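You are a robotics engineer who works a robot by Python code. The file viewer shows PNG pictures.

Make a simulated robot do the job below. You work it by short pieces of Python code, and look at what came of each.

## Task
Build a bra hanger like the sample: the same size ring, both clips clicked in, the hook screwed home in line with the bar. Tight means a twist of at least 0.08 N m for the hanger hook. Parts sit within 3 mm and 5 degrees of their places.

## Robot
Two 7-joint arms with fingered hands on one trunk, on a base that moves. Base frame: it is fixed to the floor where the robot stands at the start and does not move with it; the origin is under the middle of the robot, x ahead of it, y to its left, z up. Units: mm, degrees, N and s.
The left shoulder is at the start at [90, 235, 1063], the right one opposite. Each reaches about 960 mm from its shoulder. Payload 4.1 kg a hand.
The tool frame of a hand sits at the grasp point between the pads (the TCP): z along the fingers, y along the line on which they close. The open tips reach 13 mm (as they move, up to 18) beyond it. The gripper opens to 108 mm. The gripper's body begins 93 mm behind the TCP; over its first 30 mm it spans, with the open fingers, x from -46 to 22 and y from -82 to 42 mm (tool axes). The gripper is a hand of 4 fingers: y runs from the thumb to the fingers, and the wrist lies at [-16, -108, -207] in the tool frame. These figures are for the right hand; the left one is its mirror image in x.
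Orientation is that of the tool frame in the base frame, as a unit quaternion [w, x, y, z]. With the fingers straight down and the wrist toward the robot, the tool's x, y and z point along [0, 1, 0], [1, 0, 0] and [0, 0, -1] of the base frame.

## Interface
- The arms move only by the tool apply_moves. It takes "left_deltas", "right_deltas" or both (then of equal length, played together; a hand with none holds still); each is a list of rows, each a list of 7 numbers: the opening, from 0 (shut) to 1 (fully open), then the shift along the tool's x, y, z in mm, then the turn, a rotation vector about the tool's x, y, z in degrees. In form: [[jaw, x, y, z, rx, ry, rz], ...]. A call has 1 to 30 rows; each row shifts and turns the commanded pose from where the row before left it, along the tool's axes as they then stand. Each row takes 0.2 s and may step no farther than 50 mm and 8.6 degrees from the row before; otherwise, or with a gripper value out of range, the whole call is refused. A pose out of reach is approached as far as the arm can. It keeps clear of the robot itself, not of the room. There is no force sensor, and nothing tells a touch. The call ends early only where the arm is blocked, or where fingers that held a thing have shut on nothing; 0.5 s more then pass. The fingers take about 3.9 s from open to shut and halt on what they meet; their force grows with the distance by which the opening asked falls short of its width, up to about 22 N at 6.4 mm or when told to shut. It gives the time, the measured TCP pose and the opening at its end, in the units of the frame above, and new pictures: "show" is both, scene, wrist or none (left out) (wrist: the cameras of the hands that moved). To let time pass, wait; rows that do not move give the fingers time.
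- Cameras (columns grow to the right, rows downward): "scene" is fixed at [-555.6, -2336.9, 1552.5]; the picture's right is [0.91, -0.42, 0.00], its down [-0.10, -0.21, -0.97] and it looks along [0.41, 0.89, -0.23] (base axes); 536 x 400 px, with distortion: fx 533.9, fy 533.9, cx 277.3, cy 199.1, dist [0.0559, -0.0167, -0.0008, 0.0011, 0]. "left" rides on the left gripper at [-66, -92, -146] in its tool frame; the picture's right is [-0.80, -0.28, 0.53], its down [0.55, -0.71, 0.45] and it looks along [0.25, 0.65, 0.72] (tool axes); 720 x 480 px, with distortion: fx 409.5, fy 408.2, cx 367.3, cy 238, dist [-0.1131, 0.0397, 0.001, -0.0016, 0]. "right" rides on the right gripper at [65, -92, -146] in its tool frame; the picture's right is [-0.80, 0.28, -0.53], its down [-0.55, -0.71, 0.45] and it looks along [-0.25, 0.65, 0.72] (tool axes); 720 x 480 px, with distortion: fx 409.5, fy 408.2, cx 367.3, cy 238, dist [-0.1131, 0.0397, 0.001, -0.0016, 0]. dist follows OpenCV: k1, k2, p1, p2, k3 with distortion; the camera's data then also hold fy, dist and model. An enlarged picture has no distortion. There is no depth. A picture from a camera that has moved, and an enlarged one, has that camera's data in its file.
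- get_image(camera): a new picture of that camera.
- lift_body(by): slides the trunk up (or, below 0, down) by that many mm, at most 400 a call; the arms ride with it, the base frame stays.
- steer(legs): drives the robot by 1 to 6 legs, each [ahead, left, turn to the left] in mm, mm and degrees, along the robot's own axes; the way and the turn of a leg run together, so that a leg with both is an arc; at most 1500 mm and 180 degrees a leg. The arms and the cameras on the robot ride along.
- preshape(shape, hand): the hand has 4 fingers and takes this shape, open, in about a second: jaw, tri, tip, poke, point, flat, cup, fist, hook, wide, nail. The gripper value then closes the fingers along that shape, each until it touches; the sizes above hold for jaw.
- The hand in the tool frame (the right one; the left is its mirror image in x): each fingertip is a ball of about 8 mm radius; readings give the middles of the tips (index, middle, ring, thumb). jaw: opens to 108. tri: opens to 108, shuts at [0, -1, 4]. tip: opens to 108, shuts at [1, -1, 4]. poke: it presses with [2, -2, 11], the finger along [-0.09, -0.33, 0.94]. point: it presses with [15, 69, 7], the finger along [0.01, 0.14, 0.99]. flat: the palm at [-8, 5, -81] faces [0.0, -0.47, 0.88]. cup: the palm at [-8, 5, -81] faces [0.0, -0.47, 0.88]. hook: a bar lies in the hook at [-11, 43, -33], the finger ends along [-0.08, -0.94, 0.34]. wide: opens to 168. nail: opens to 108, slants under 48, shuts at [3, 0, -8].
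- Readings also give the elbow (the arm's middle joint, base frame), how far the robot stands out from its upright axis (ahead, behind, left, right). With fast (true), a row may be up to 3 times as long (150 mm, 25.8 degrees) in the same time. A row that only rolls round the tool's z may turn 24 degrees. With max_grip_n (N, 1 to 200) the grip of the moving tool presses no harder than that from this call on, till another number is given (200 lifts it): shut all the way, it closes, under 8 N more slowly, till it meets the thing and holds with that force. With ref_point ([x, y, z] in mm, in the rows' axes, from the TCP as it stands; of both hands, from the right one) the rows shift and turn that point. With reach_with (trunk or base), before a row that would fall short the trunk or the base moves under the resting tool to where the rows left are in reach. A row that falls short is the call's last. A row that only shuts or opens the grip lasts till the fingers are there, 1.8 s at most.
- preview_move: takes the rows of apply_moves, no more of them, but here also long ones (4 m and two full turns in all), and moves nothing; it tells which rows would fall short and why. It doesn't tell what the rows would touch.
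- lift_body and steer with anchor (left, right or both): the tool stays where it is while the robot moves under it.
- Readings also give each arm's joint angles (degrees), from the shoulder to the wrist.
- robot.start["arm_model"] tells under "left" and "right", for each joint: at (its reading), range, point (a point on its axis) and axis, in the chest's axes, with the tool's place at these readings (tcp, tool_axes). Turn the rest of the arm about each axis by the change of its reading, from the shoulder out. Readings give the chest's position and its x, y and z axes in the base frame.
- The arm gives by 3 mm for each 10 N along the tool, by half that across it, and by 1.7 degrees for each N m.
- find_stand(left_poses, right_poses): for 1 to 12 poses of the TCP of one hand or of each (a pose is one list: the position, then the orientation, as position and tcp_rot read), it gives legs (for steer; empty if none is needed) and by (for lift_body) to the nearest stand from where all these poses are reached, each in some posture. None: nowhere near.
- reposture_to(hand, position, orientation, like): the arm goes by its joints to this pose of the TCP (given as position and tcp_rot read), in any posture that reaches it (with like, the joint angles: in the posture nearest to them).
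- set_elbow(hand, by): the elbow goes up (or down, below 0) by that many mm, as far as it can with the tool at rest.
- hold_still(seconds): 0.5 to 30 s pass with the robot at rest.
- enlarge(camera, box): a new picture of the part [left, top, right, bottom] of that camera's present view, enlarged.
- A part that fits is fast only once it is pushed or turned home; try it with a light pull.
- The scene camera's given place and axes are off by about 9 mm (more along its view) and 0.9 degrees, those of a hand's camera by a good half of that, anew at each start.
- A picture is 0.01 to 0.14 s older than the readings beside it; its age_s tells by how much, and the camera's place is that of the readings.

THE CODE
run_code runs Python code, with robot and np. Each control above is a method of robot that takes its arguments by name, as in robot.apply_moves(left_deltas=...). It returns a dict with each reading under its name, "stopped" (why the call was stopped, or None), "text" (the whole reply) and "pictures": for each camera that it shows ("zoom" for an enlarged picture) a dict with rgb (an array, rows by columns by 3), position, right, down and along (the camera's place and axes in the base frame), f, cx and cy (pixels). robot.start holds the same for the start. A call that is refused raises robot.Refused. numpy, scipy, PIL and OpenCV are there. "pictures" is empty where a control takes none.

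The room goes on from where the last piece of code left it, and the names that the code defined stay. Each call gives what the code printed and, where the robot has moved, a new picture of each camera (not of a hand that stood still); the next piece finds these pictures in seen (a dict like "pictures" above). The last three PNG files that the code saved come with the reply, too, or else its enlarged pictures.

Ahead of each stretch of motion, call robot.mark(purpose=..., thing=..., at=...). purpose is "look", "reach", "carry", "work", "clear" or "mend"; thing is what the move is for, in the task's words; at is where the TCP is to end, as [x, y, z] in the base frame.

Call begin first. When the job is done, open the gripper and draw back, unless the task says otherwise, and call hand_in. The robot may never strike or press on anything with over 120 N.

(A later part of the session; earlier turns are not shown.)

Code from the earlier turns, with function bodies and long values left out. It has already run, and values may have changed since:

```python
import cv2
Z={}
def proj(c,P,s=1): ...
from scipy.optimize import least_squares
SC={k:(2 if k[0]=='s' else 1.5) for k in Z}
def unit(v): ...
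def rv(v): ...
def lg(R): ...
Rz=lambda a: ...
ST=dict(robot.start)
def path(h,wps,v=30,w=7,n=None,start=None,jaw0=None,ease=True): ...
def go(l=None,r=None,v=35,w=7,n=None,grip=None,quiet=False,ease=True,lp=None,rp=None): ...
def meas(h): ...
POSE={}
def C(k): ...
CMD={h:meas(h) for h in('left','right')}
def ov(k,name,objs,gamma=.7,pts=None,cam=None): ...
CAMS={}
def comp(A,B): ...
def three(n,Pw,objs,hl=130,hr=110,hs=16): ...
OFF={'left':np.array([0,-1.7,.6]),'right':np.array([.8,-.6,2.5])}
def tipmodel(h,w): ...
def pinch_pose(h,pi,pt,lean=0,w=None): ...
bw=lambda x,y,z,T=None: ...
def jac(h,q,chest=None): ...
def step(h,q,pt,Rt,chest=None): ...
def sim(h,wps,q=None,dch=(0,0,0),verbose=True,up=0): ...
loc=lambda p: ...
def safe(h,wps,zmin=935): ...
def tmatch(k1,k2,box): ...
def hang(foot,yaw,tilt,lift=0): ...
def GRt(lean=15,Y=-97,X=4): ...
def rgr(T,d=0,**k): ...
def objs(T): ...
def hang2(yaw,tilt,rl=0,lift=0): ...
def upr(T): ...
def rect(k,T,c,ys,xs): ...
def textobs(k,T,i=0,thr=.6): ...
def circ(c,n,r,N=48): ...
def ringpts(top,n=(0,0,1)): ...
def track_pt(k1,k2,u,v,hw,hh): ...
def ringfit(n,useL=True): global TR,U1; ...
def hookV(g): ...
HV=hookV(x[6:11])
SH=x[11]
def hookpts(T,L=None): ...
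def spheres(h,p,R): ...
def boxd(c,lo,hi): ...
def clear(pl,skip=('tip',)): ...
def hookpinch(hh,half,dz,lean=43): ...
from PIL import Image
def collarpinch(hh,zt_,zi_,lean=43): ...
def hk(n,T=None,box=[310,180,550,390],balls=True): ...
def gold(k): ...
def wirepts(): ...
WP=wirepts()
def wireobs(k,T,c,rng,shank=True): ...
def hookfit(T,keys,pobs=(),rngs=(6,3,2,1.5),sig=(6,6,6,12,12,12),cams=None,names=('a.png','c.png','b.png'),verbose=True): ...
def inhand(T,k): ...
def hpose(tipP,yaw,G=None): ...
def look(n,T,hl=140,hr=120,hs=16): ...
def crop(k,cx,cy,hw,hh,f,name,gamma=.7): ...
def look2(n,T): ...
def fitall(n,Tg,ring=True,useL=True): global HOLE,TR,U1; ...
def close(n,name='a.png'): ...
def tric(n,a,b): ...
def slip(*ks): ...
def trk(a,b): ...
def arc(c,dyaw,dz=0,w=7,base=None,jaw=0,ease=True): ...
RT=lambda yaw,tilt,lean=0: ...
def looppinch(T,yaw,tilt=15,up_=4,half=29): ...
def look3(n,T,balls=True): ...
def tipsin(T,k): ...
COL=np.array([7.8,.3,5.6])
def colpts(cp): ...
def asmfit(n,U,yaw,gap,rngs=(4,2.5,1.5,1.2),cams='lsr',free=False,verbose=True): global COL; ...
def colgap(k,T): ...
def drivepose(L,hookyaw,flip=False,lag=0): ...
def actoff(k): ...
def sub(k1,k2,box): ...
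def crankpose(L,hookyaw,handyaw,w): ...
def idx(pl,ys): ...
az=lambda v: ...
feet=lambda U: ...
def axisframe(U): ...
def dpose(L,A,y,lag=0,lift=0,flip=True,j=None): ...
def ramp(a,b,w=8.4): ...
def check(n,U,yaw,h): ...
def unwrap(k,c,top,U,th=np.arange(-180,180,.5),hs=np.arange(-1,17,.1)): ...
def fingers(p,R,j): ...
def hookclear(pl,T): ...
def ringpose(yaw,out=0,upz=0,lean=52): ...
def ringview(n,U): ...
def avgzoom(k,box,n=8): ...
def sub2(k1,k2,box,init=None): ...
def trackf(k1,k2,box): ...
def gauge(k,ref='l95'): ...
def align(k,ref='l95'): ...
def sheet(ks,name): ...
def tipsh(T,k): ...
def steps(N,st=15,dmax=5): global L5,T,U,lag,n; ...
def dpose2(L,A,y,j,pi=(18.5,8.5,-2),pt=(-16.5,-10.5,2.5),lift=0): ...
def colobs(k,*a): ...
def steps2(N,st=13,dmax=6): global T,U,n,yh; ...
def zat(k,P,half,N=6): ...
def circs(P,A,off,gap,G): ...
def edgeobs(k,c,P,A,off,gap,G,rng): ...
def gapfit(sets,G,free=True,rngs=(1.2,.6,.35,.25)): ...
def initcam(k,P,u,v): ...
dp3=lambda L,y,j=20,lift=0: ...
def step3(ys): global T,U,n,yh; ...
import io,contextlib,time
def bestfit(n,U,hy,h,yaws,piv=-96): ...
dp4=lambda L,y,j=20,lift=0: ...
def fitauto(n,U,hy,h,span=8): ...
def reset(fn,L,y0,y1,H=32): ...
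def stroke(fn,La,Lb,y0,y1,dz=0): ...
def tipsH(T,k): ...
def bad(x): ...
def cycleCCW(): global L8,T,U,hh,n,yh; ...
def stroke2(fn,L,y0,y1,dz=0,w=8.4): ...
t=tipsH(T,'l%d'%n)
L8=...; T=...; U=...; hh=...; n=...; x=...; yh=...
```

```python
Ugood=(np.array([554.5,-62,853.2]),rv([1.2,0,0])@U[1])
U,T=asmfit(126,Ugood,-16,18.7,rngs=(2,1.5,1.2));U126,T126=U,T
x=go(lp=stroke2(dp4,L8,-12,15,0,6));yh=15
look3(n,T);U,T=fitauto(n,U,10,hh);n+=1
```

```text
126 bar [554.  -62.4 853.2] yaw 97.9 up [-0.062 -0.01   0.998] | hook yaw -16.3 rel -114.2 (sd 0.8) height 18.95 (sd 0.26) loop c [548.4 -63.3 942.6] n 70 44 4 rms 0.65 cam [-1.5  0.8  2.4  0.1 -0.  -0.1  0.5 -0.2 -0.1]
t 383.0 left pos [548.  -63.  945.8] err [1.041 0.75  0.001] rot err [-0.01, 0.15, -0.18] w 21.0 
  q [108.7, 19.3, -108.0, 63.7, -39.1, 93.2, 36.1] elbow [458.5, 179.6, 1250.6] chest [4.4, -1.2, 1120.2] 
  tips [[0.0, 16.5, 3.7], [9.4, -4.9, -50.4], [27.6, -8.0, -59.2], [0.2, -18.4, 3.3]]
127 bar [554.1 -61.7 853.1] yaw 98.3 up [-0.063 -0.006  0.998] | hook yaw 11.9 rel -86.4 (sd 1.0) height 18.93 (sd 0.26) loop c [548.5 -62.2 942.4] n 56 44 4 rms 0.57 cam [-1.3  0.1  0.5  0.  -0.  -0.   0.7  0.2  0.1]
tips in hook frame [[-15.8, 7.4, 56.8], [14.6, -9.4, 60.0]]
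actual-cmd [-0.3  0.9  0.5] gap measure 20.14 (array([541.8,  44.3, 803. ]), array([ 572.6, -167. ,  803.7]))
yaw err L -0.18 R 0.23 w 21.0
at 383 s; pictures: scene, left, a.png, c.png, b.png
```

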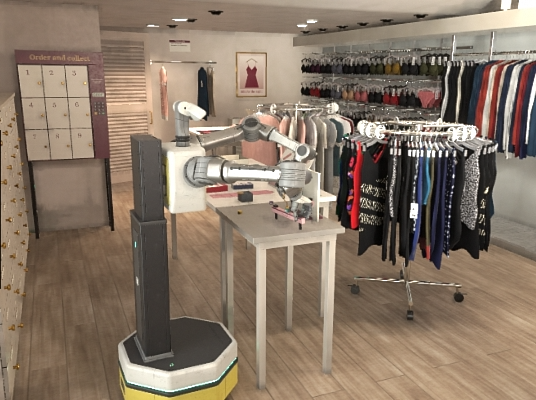

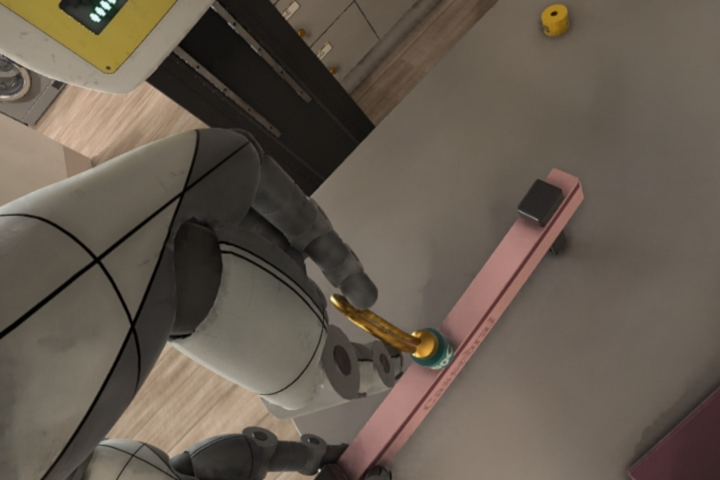

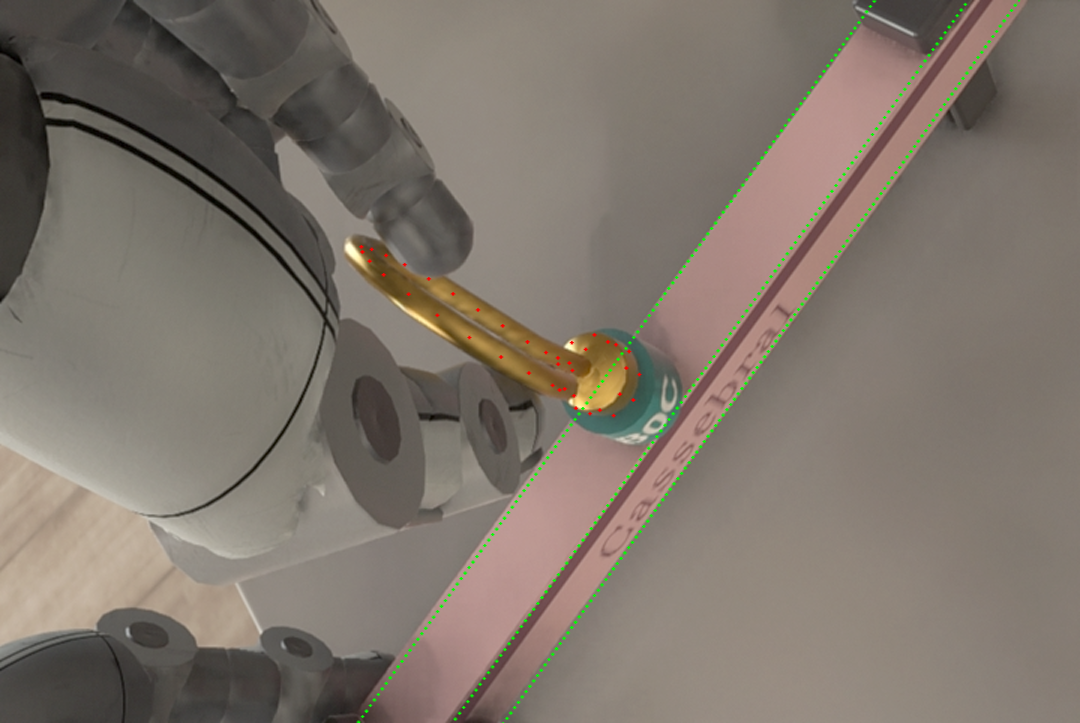

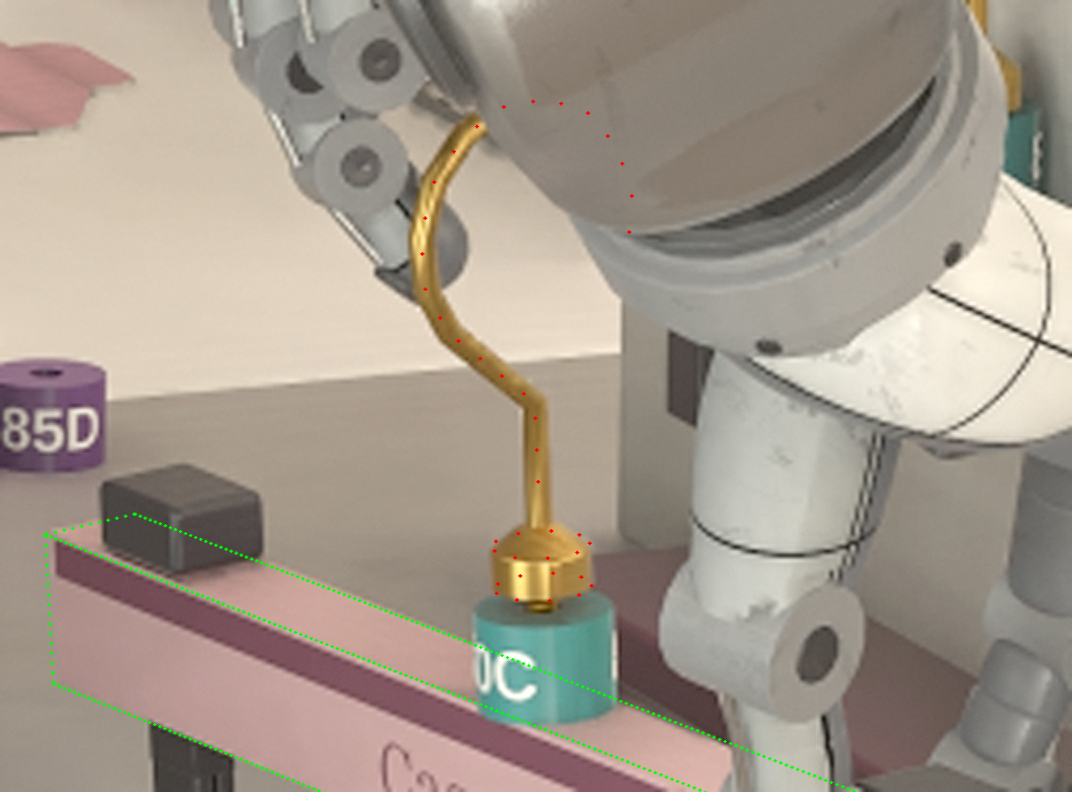

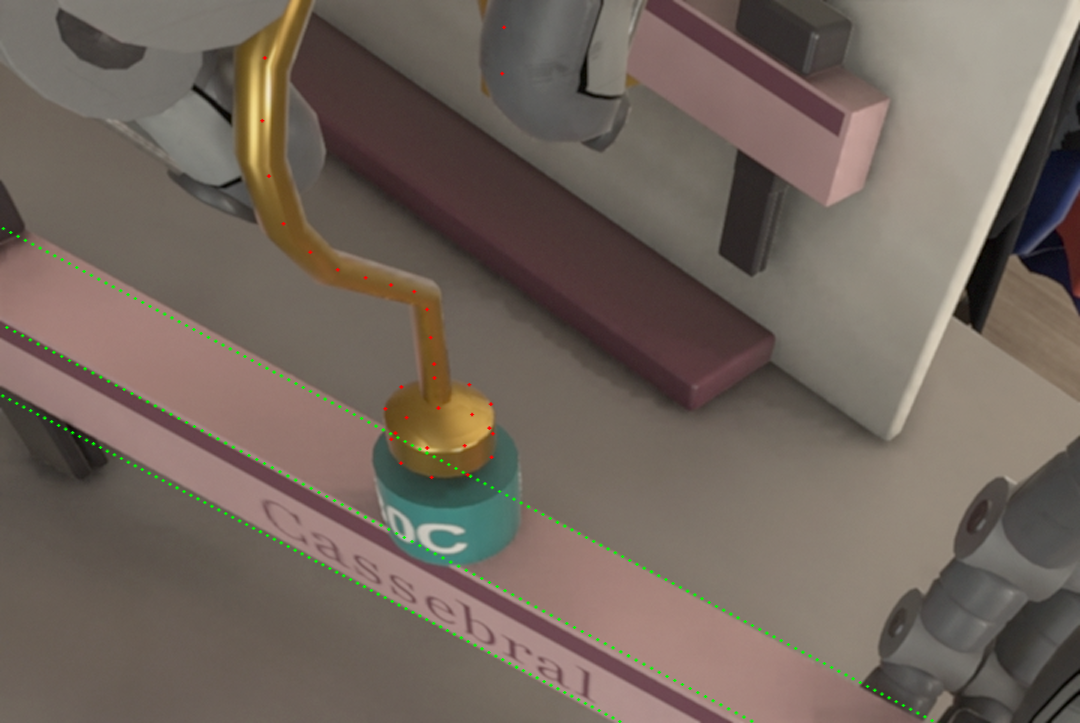

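```python
from scipy.ndimage import map_coordinates, gaussian_filter1d as g1
def edgez(k,T,U,pts,fr,chan,sgn,rng=1.6):
    """shift along the axis (mm) at which the edge lies for model points pts (frame fr)"""
    c=CAMS[k];im=Z[k]['rgb'].astype(float)@np.array(chan,float);zs=np.arange(-rng,rng+.01,.05);P=[]
    for p in pts:
        W=fr[0]+fr[1]@np.array(p,float)+zs[:,None]*U[1][:,0];u=proj(c,W,1);P.append(map_coordinates(im,[u[:,1],u[:,0]],order=3))
    g=sgn*np.gradient(g1(np.mean(P,0),2));w=np.clip(g-.5*g.max(),0,None);return (zs*w).sum()/w.sum()
def heights(i,U,T):
    out=[]
    for c in 'sr':
        k=c+str(i);v=CAMS[k]['position']-T[0];z=U[1][:,0];e1=unit(v-z*(v@z));F=np.stack([e1,np.cross(z,e1),z],1);h=(T[0]-U[0])@z-12.8
        H=(T[0],F);B=(bw(12.8,0,0,U),F);ar=lambda r,zz,a:[(r*np.cos(t),r*np.sin(t),zz) for t in np.radians(a)]
        rb=edgez(k,T,U,ar(10.8,0,np.linspace(5,35,12)),B,[-1,1,0],1)
        if c=='s':
            cone=edgez(k,T,U,[(0,s*r,6+(7.75-r)*.9) for r in np.linspace(3.5,6.5,8) for s in(-1,1)],H,[1,0,-1],-1,2.5);out.append(h+cone-rb)
        else:
            cb=edgez(k,T,U,ar(7.75,0,np.linspace(-35,35,15)),H,[1,-.5,-.5],1);out.append(h+cb-rb)
    return np.round(out,2)
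FIT={}
Ui=(np.array([560.,-62.2,853]),Rz(-4)@U[1])
for i,hy_,h_,by in((116,-4,16,93.6),(118,164,16.2,93.9),(119,164,16.2,94.9),(120,164,16.8,94.1),(121,164,16.8,95),(122,164,17.5,95.7),(123,164,17.5,96.4),(124,163,18.2,95.9),(125,163,18.2,96.4)):
    c=bw(0,-96,0,U);Q=Rz(by-97.6);Ug=(c+Q@(U[0]-c),Q@U[1])
    with contextlib.redirect_stdout(io.StringIO()): FIT[i]=asmfit(i,Ug,hy_,h_)
FIT[126]=(U126,T126);FIT[127]=(U,T)
for i in FIT: print(i,heights(i,*FIT[i]),'rel %.1f'%((az(FIT[i][1][1][:,0])-az(FIT[i][0][1][:,1])+180)%360-180))
for i in (75,76,78,79,84,88,95): print(i,heights(i,globals()['U%d'%i],globals()['T%d'%i]),'rel %.1f'%((az(globals()['T%d'%i][1][:,0])-az(globals()['U%d'%i][1][:,1])+180)%360-180))
ims=[cv2.resize(Z['s%d'%i]['rgb'][240:380,200:350],None,fx=2.4,fy=2.4,interpolation=cv2.INTER_CUBIC) for i in(125,126,127)]
Image.fromarray(np.hstack(ims)).save('a.png')
```

```text
116 [16.34 16.93] rel -98.2
118 [16.84 17.01] rel 70.2
119 [16.88 16.99] rel 68.9
120 [17.62 17.77] rel 69.8
121 [17.68 17.75] rel 68.8
122 [18.42 18.59] rel 68.9
123 [18.48 18.52] rel 67.8
124 [19.18 19.39] rel 67.2
125 [19.19 19.44] rel 66.9
126 [19.47 20.11] rel -114.2
127 [19.52 19.99] rel -86.4
75 [19.36 19.08] rel -141.1
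76 [19.33 19.17] rel -140.9
78 [19.16 18.89] rel 143.3
79 [18.72 18.71] rel -1.2
84 [18.04 17.24] rel 0.2
88 [17.33 16.67] rel -0.5
95 [16.43 15.98] rel -7.0
at 383 s; pictures: c.png, b.png, a.png
```

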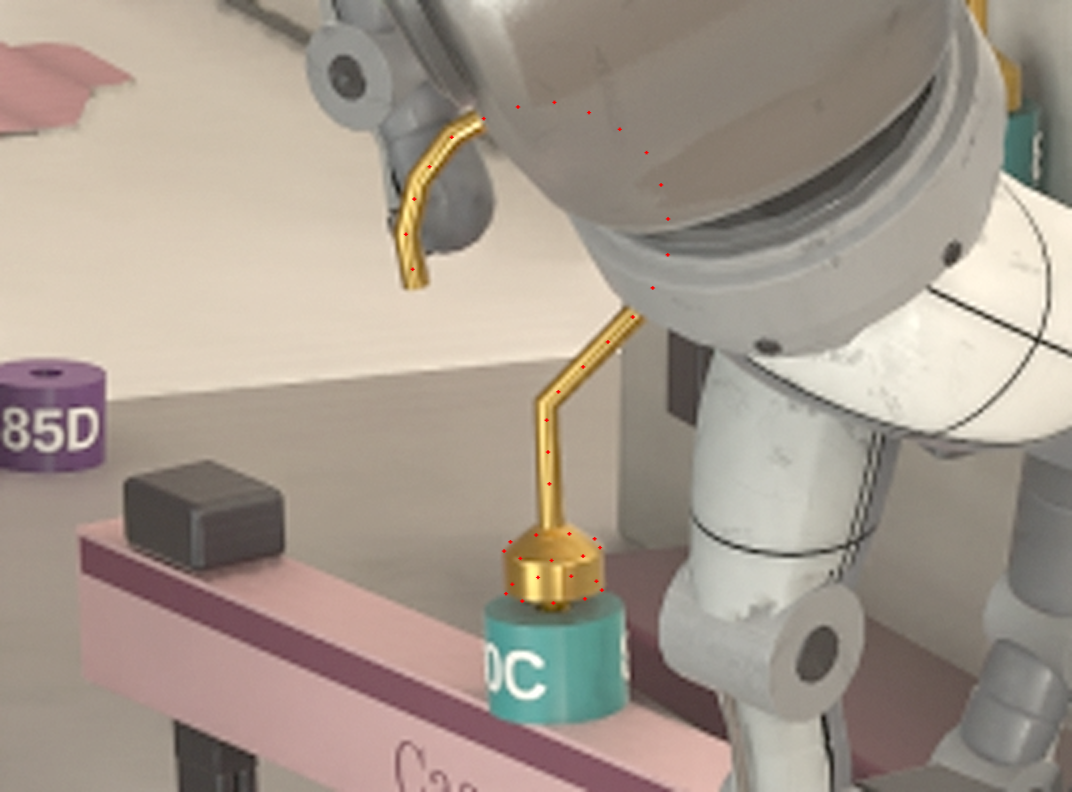

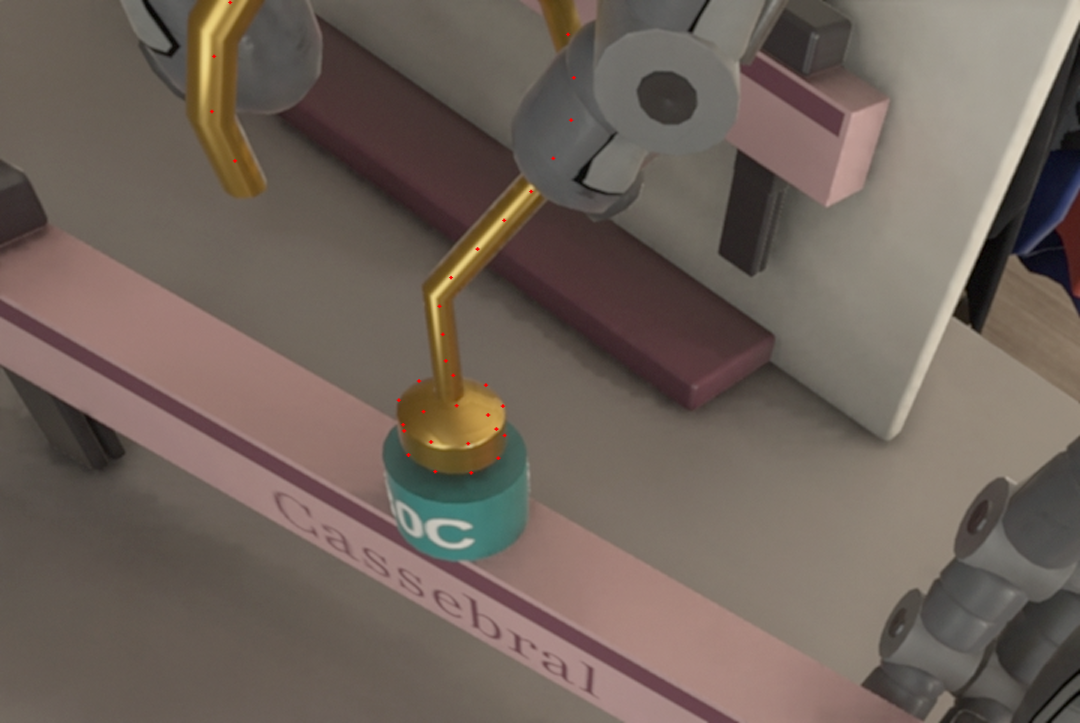

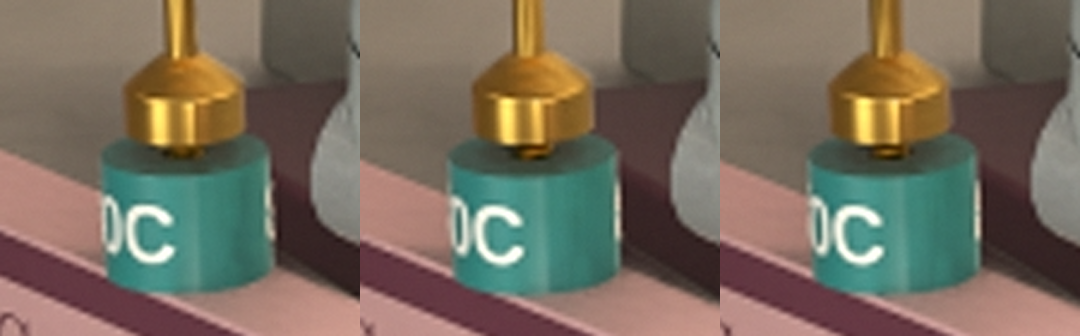

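```python
x=go(lp=stroke2(dp4,L8,15,90,0,7));yh=90
look3(n,T);U,T=fitauto(n,U,86,hh);FIT[n]=(U,T);print(heights(n,U,T));n+=1
```

```text
t 385.9 left pos [548.8 -62.  946.6] err [-0.138  1.619  0.645] rot err [-0.16, -0.2, -0.27] w 21.0 
  q [108.4, 36.5, -111.3, 86.5, -27.5, 48.8, 95.3] elbow [447.5, 293.6, 1275.4] chest [4.3, -1.6, 1118.0] 
  tips [[0.0, 16.5, 3.7], [9.4, -4.9, -50.4], [27.6, -8.0, -59.2], [0.2, -18.4, 3.3]]
128 bar [554.7 -61.4 853. ] yaw 97.6 up [-0.056 -0.005  0.998] | hook yaw 87.9 rel -9.7 (sd 0.8) height 18.62 (sd 0.28) loop c [549.7 -61.8 942.1] n 52 44 4 rms 0.67 cam [-0.4 -0.7  1.  -0.  -0.  -0.1  0.9  0.6  0.1]
tips in hook frame [[-15.0, 8.8, 58.5], [15.2, -8.5, 61.5]]
actual-cmd [-0.5  0.9  1.7] gap measure 20.06 (array([543.4,  44.7, 803. ]), array([ 571.6, -167. ,  803.6]))
yaw err L -0.27 R 0.23 w 21.0
[19.35 19.25]
at 386 s; pictures: scene, left, a.png, c.png, b.png
```

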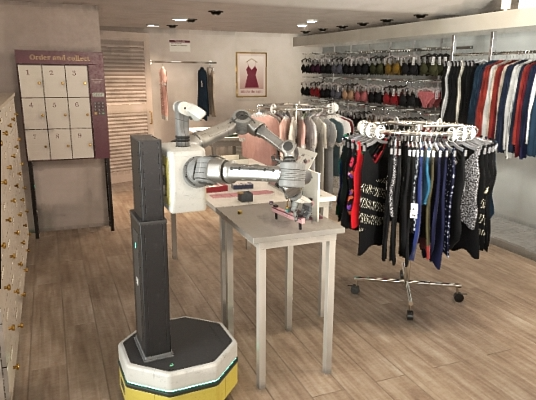

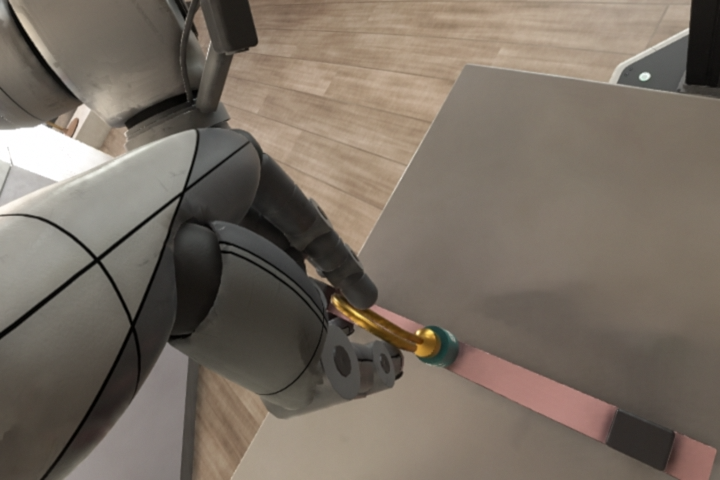

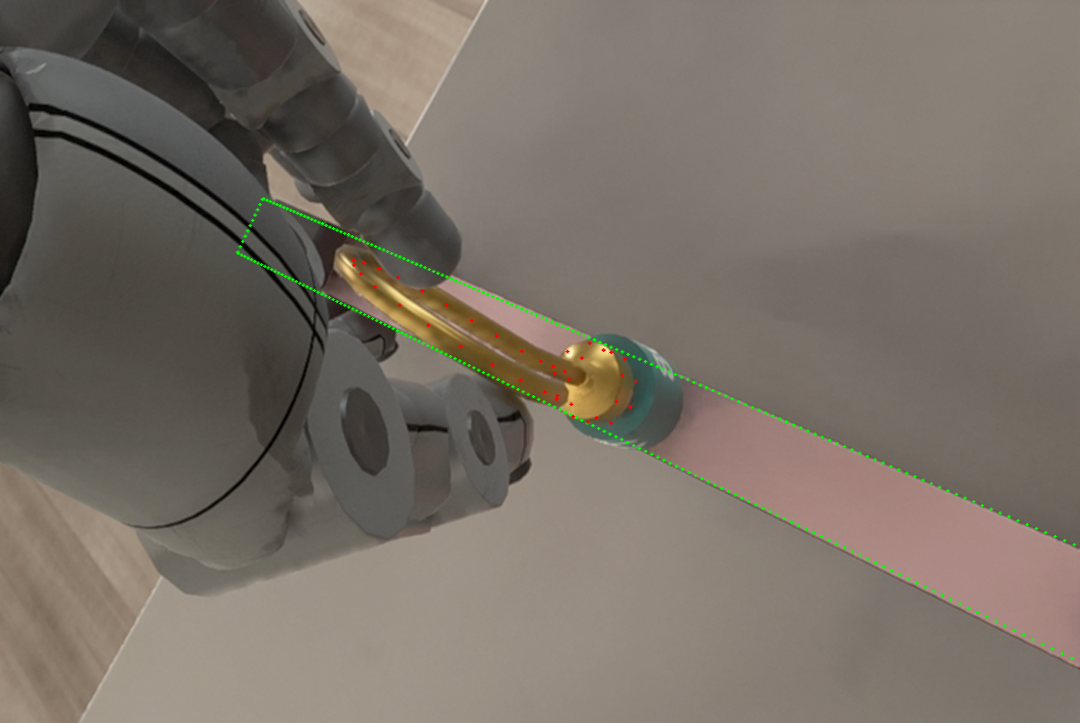

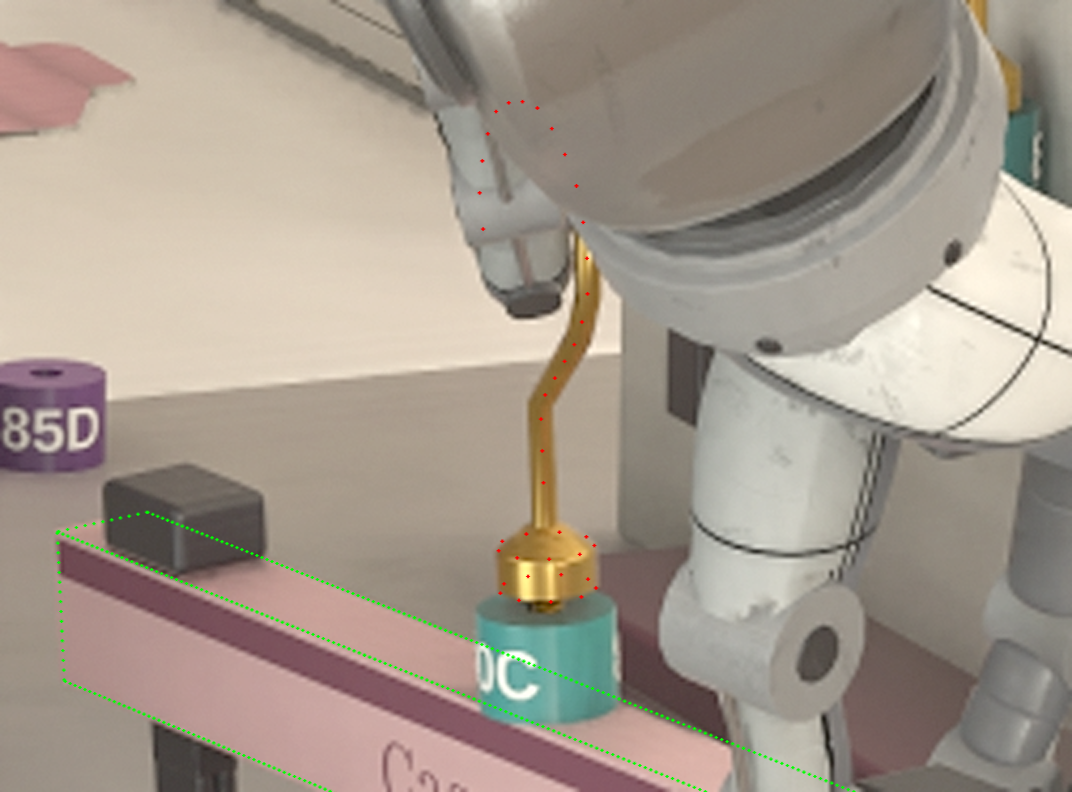

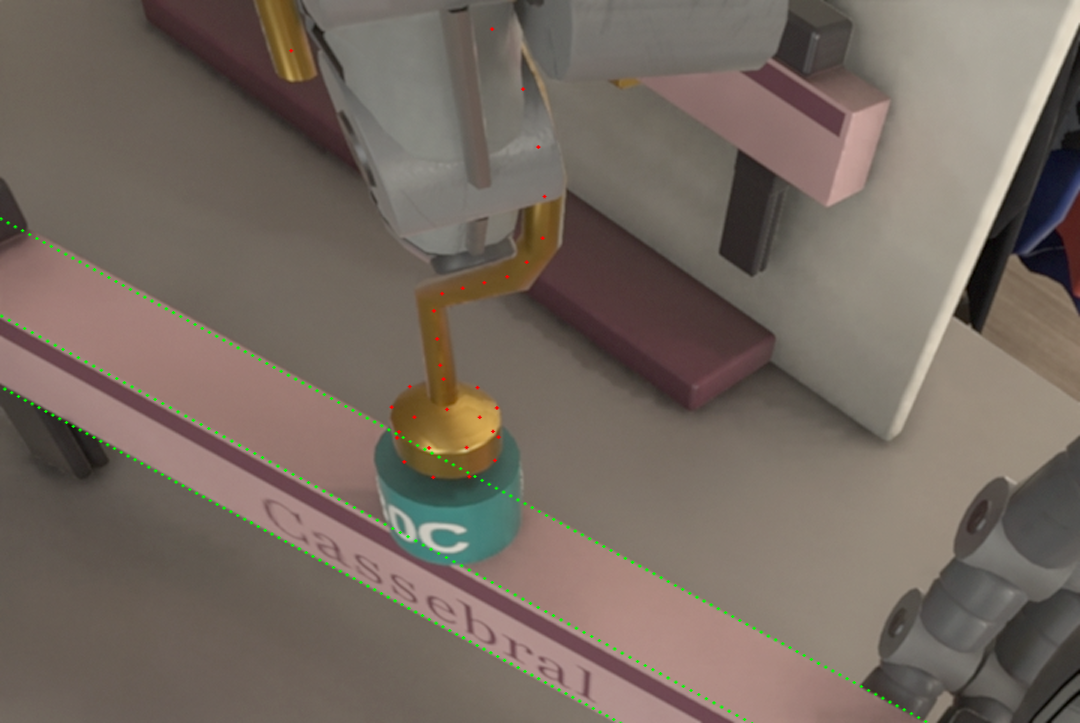

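```python
Tn=(T[0],rv(T[1][:,2]*10)@T[1])
def toppose(T,dz=-.5,j=20):
    P=bw(0,0,78.7+dz,T);Y=unit(T[1][:,1]*[1,1,0]+[0,0,-.05]);p,R,_=pinch_pose('left',P+9.5*Y,P-9.5*Y);return p,R,j/108
OFF['left']=np.array([0.2,0.8,0.9])
Lc=L8+np.array([0.2,0.8,0.9])-[1.3,.3,0]
pl=[dp4(Lc,y) for y in (94,98,100)]
print(CMD['left'][0]-dp4(Lc,90)[0])
tp=toppose(Tn)
pl2=path('left',[dp4(Lc,82,lift=2),tp],v=8,w=8,start=pl[-1][:2])
print([c for c in hookclear(pl2,Tn)],WP[:,2].max())
robot.mark(purpose='mend',thing='hanger hook: lift it off the thread and start it in line with the bar',at=tp[0].tolist())
x=go(lp=pl+[pl[-1]]+pl2)
look3(n,T);U,T=fitauto(n,U,98,hh);FIT[n]=(U,T);print(heights(n,U,T));n+=1
```

```text
[ 0.  0. -0.]
[(1, 't1'), (3, 't1'), (5, 't1'), (7, 't1'), (8, 'ttip'), (8, 'ttip'), (7, 'ttip'), (7, 'ttip'), (7, 'ttip')] 78.38497258420219
t 389.0 left pos [548.5 -62.2 965.8] err [0.269 1.179 0.697] rot err [-0.35, 0.15, -0.46] w 21.0 
  q [104.4, 22.3, -105.7, 59.8, -27.9, 93.9, 52.8] elbow [467.2, 212.1, 1230.4] chest [5.4, -2.0, 1119.3] 
  tips [[0.0, 16.5, 3.7], [9.4, -4.9, -50.4], [27.6, -8.0, -59.2], [0.2, -18.4, 3.3]]
129 bar [554.5 -61.9 853. ] yaw 97.5 up [-0.057 -0.005  0.998] | hook yaw 97.5 rel -0.0 (sd 0.8) height 18.63 (sd 0.26) loop c [549.4 -62.3 942.1] n 63 44 4 rms 0.51 cam [-0.8 -0.1  1.2 -0.  -0.  -0.1  0.8  0.4 -0.1]
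tips in hook frame [[0.2, 17.0, 80.3], [-0.0, -17.8, 78.0]]
actual-cmd [-0.5  1.1  1.9] gap measure 20.08 (array([543.4,  44.2, 803. ]), array([ 571.3, -167.6,  803.6]))
yaw err L -0.46 R 0.23 w 21.0
[19.42 19.2 ]
at 389 s; pictures: scene, left, a.png, c.png, b.png
```

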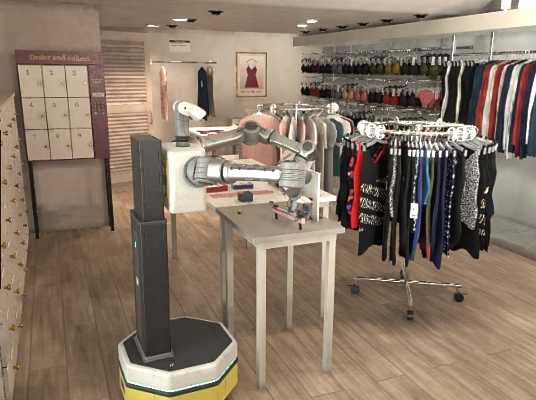

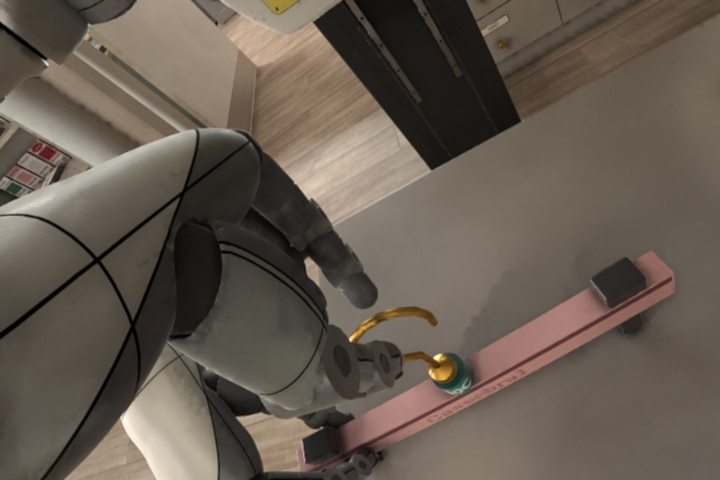

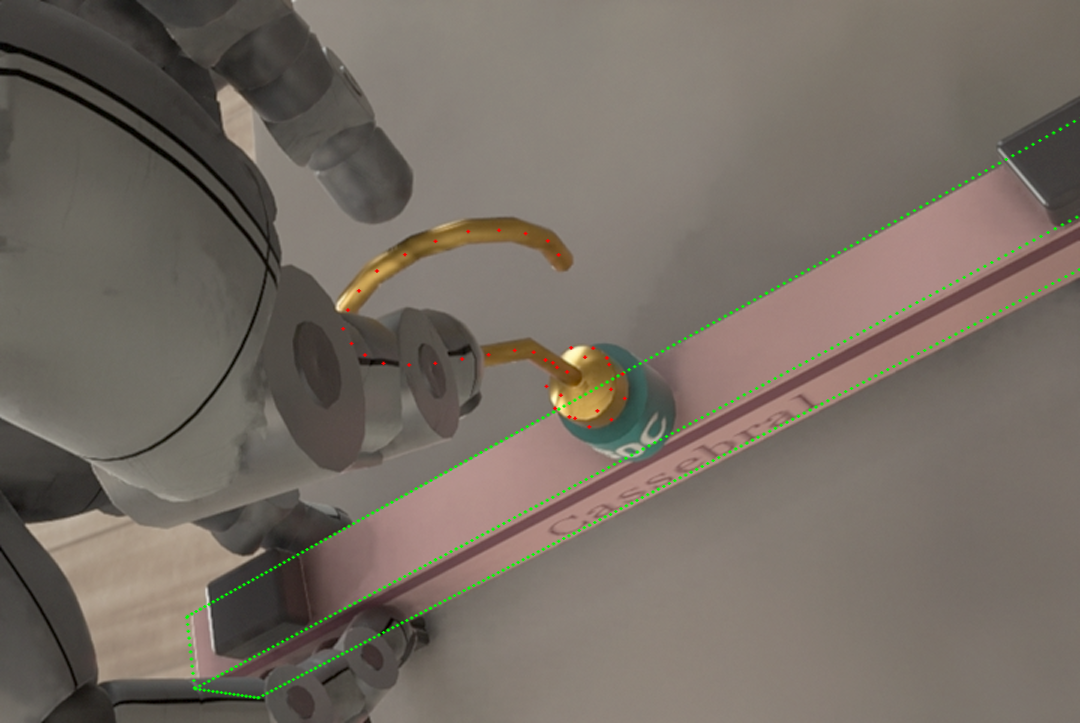

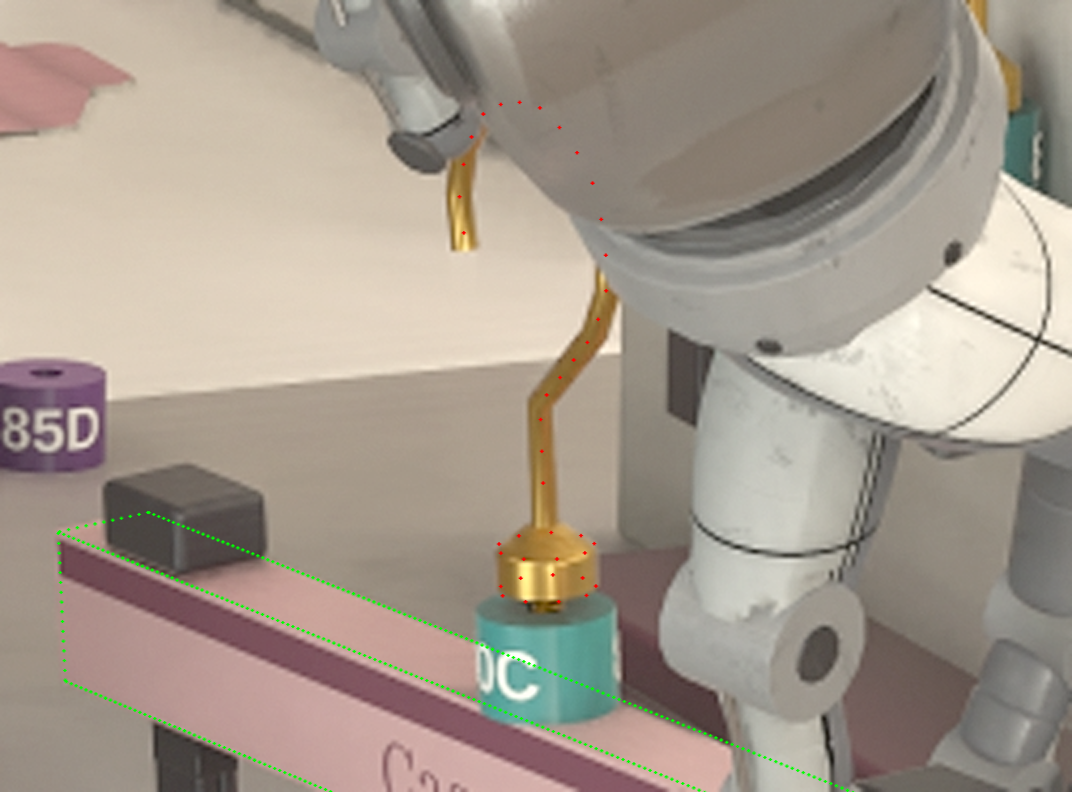

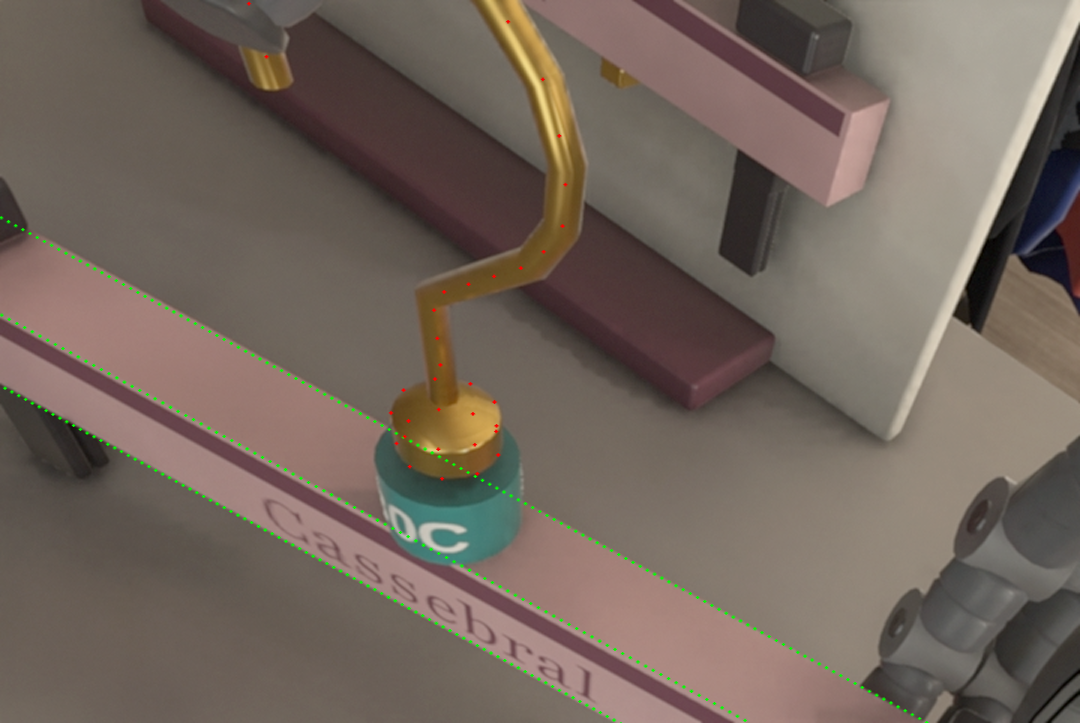

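```python
U129,T129=U,T
p,R=CMD['left'];p=p+[0,0,-1.2]
x=go(lp=[(p,R,16/108),(p,R,0),(p,R,0),(p,R,0)],grip=6)
look3(n,T);U,T=fitauto(n,U,97.5,hh);FIT[n]=(U,T);print(heights(n,U,T));n+=1
```

```text
t 391.2 left pos [548.3 -62.  963.9] err [ 0.069  1.379 -0.003] rot err [-0.18, 0.16, -0.3] w 0.0 
  q [104.3, 22.1, -105.8, 59.6, -28.0, 93.8, 52.9] elbow [464.5, 209.2, 1228.7] chest [5.4, -2.0, 1119.3] 
  tips [[-2.4, 4.5, 3.5], [9.1, -3.8, -59.8], [27.1, -6.3, -68.8], [-1.7, -6.1, 2.9]]
130 bar [554.2 -61.3 853.2] yaw 98.0 up [-0.075 -0.013  0.997] | hook yaw 91.5 rel -6.5 (sd 1.0) height 26.61 (sd 0.63) loop c [546.9 -62.5 950.1] n 43 7 4 rms 1.90 cam [-2.2 -0.3  0.7  0.  -0.  -0.2  0.7  0.8  0.1]
tips in hook frame [[2.3, 4.8, 69.3], [2.7, -5.8, 68.8]]
actual-cmd [-2.2  1.1  0.7] gap measure 19.03 (array([543.2,  45.2, 803.8]), array([ 572.8, -166.4,  803.2]))
yaw err L -0.30 R 0.23 w 0.0
[29.45 24.74]
at 391 s; pictures: scene, left, a.png, c.png, b.png
```

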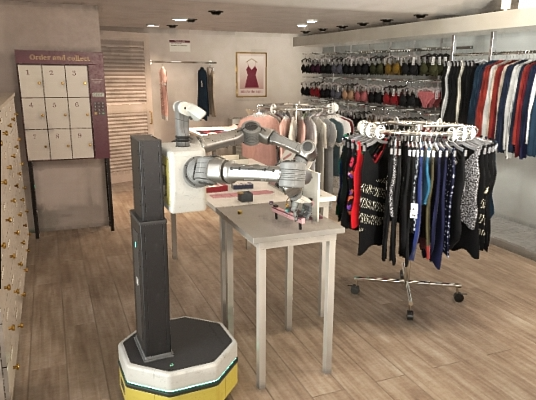

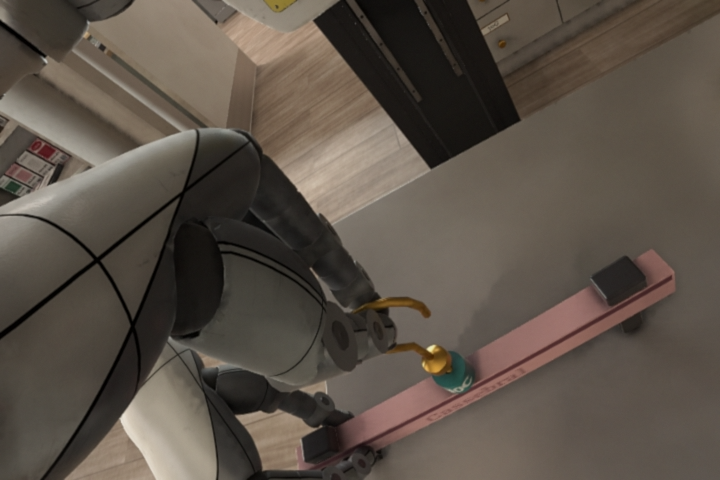

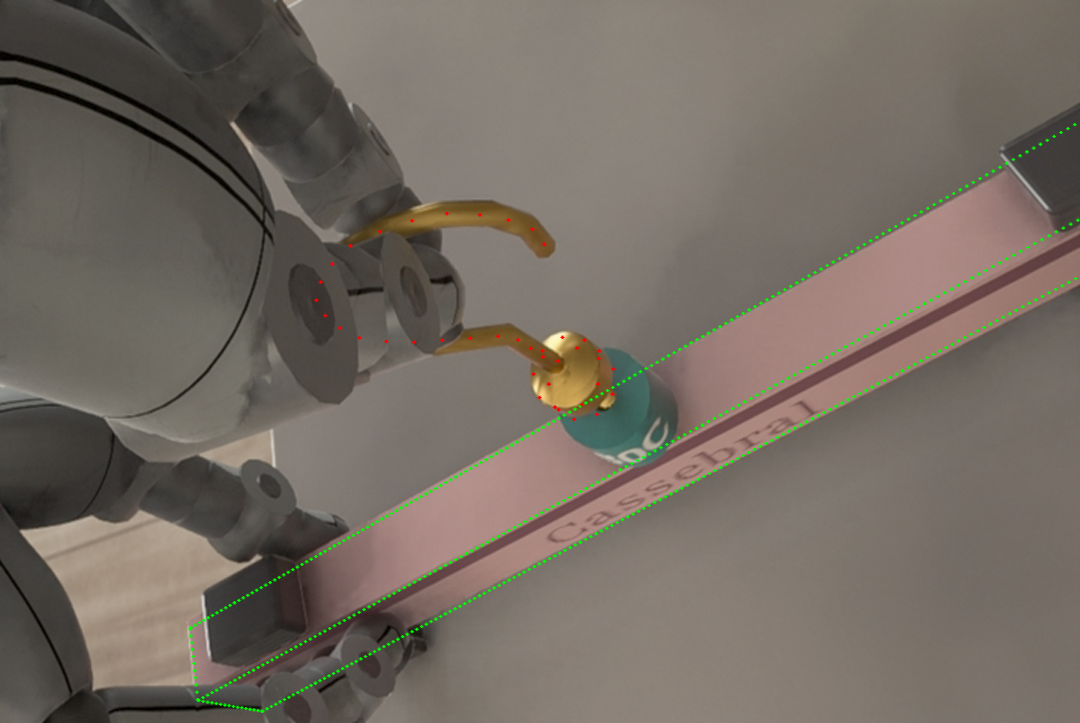

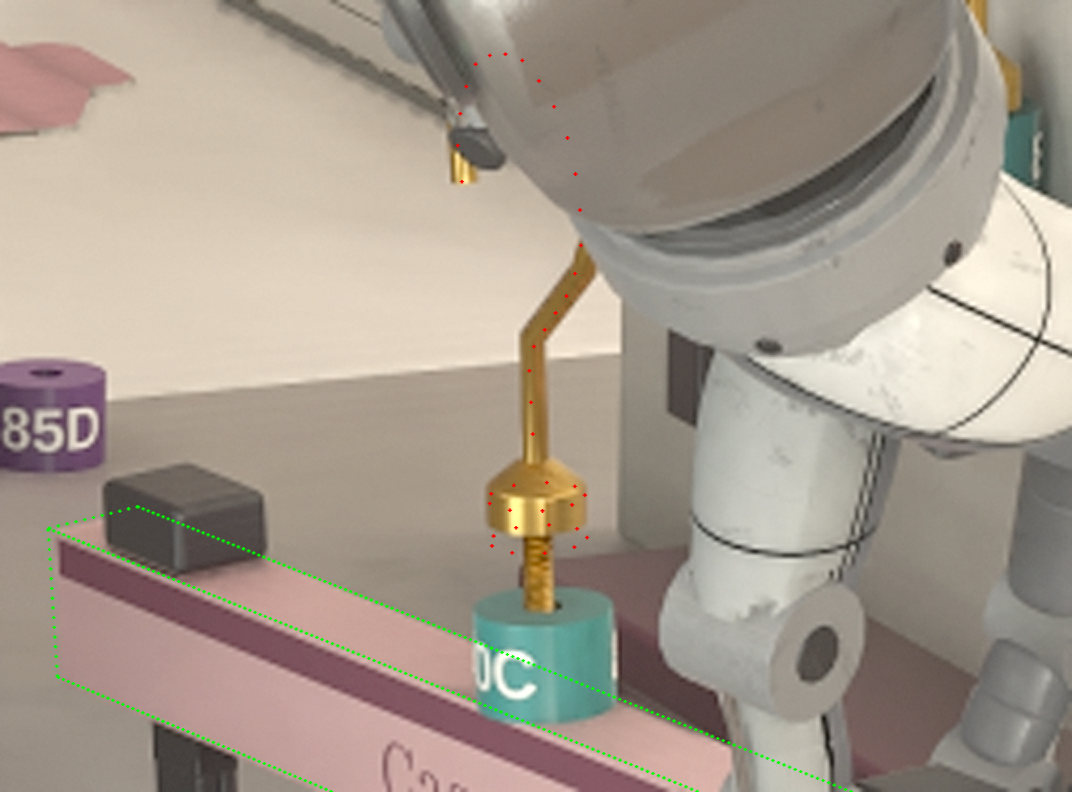

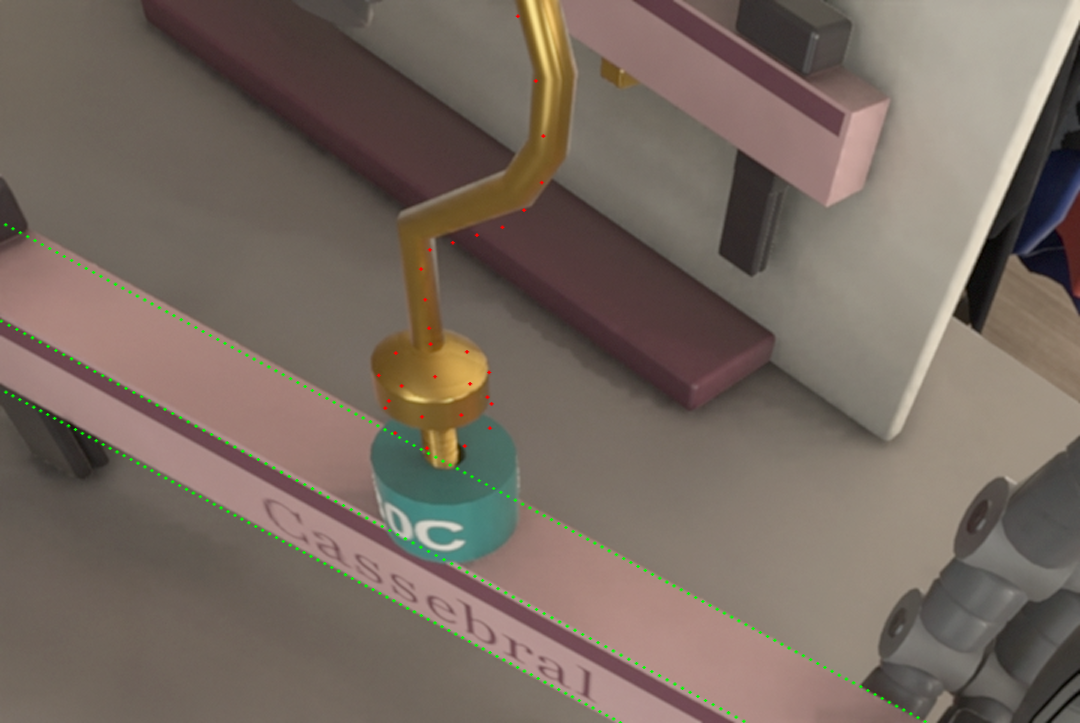

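```python
print(COL,HV, WP[:3])
def freefit(i,T,cams,rngs=(4,2.5,1.5,1.2),shank=False,lsig=1.0):
    keys=[c+str(i) for c in 'lsr'];T0=T;x=np.zeros(9)
    mk=lambda x:(T0[0]+x[:3],rv(x[3:6])@T0[1])
    def mc(x,k):
        c=dict(C(k));c['position']=c['position']+cams[k[0]]+(x[6:9] if k[0]=='l' else 0);return c
    sg=np.r_[6,6,6,8,8,20,[lsig]*3]
    for rng in rngs:
        T=mk(x);O=sum([wireobs(k,T,mc(x,k),rng,shank) for k in keys],[]);O2=sum([colobs(k,T,mc(x,k),rng,COL) for k in keys],[])
        def f(x):
            p,R=mk(x);cc={k:mc(x,k) for k in keys};X=colpts(COL)
            return np.concatenate([[(proj(cc[k],p+R@a,SC[k])[0]-u)@n/ppm/.4 for k,a,n,u,ppm in O],[(proj(cc[k],p+R@X[i],SC[k])[0]-u)@n/ppm/.3 for k,i,n,u,ppm in O2],x/sg])
        s=least_squares(f,x,loss='soft_l1');x=s.x
    T=mk(x)
    for k,nm in zip(keys,('a.png','c.png','b.png')):
        CAMS[k]=mc(x,k);ov(k,nm,[],pts=np.concatenate([WP[::2],colpts(COL)[:72:4],[[0,0,-z] for z in(4,8,12,SH)]])@T[1].T+T[0],cam=CAMS[k])
    print(i,'n',len(O),len(O2),'rms %.2f'%np.sqrt(np.mean(s.fun**2)),'lcam',np.round(x[6:],1))
    return T
cs={c:CAMS[c+'129']['position']-C(c+'129')['position'] for c in 'lsr'}
F129=freefit(129,T129,cs)
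F130=freefit(130,(bw(0,0,10.5,T129),Rz(-4)@T129[1]),cs)
def relhook(F,F0=F129):
    print('origin',np.round((F[0]-F0[0])@F0[1],2),'tip',np.round((bw(0,0,-SH,F)-bw(0,0,-SH,F0))@F0[1],2),'top',np.round((bw(0,0,78,F)-bw(0,0,78,F0))@F0[1],2),'rot',np.round(lg(F0[1].T@F[1]),2))
relhook(F129,T129);relhook(F130)
```

```text
[ 7.627 -0.22   6.717] [[  0.      0.     29.919]
 [-16.331   0.     44.697]
 [-20.217   0.     52.419]
 [-20.647   0.     61.053]
 [-17.547   0.     69.123]
 [-11.448   0.     75.249]
 [ -3.392   0.     78.385]
 [  5.243   0.     77.994]
 [ 12.983   0.     74.143]
 [ 18.503   0.     67.49 ]
 [ 20.861   0.     59.174]
 [ 19.652  -0.     50.614]] [[ 0.     0.    17.   ]
 [ 0.     0.    19.584]
 [ 0.     0.    22.168]]
129 n 63 44 rms 0.45 lcam [0.1 0.1 0.3]
130 n 48 41 rms 0.63 lcam [-0.3  0.9 -0.2]
origin [-0.06 -0.06  0.01] tip [-0.1  -0.12  0.01] top [0.05 0.12 0.01] rot [-0.14  0.08  0.04]
origin [ 1.32  0.55 10.45] tip [ 1.44  0.99 10.46] top [ 0.93 -0.91 10.44] rot [ 1.08 -0.26 -3.66]
at 391 s; pictures: a.png, c.png, b.png
```

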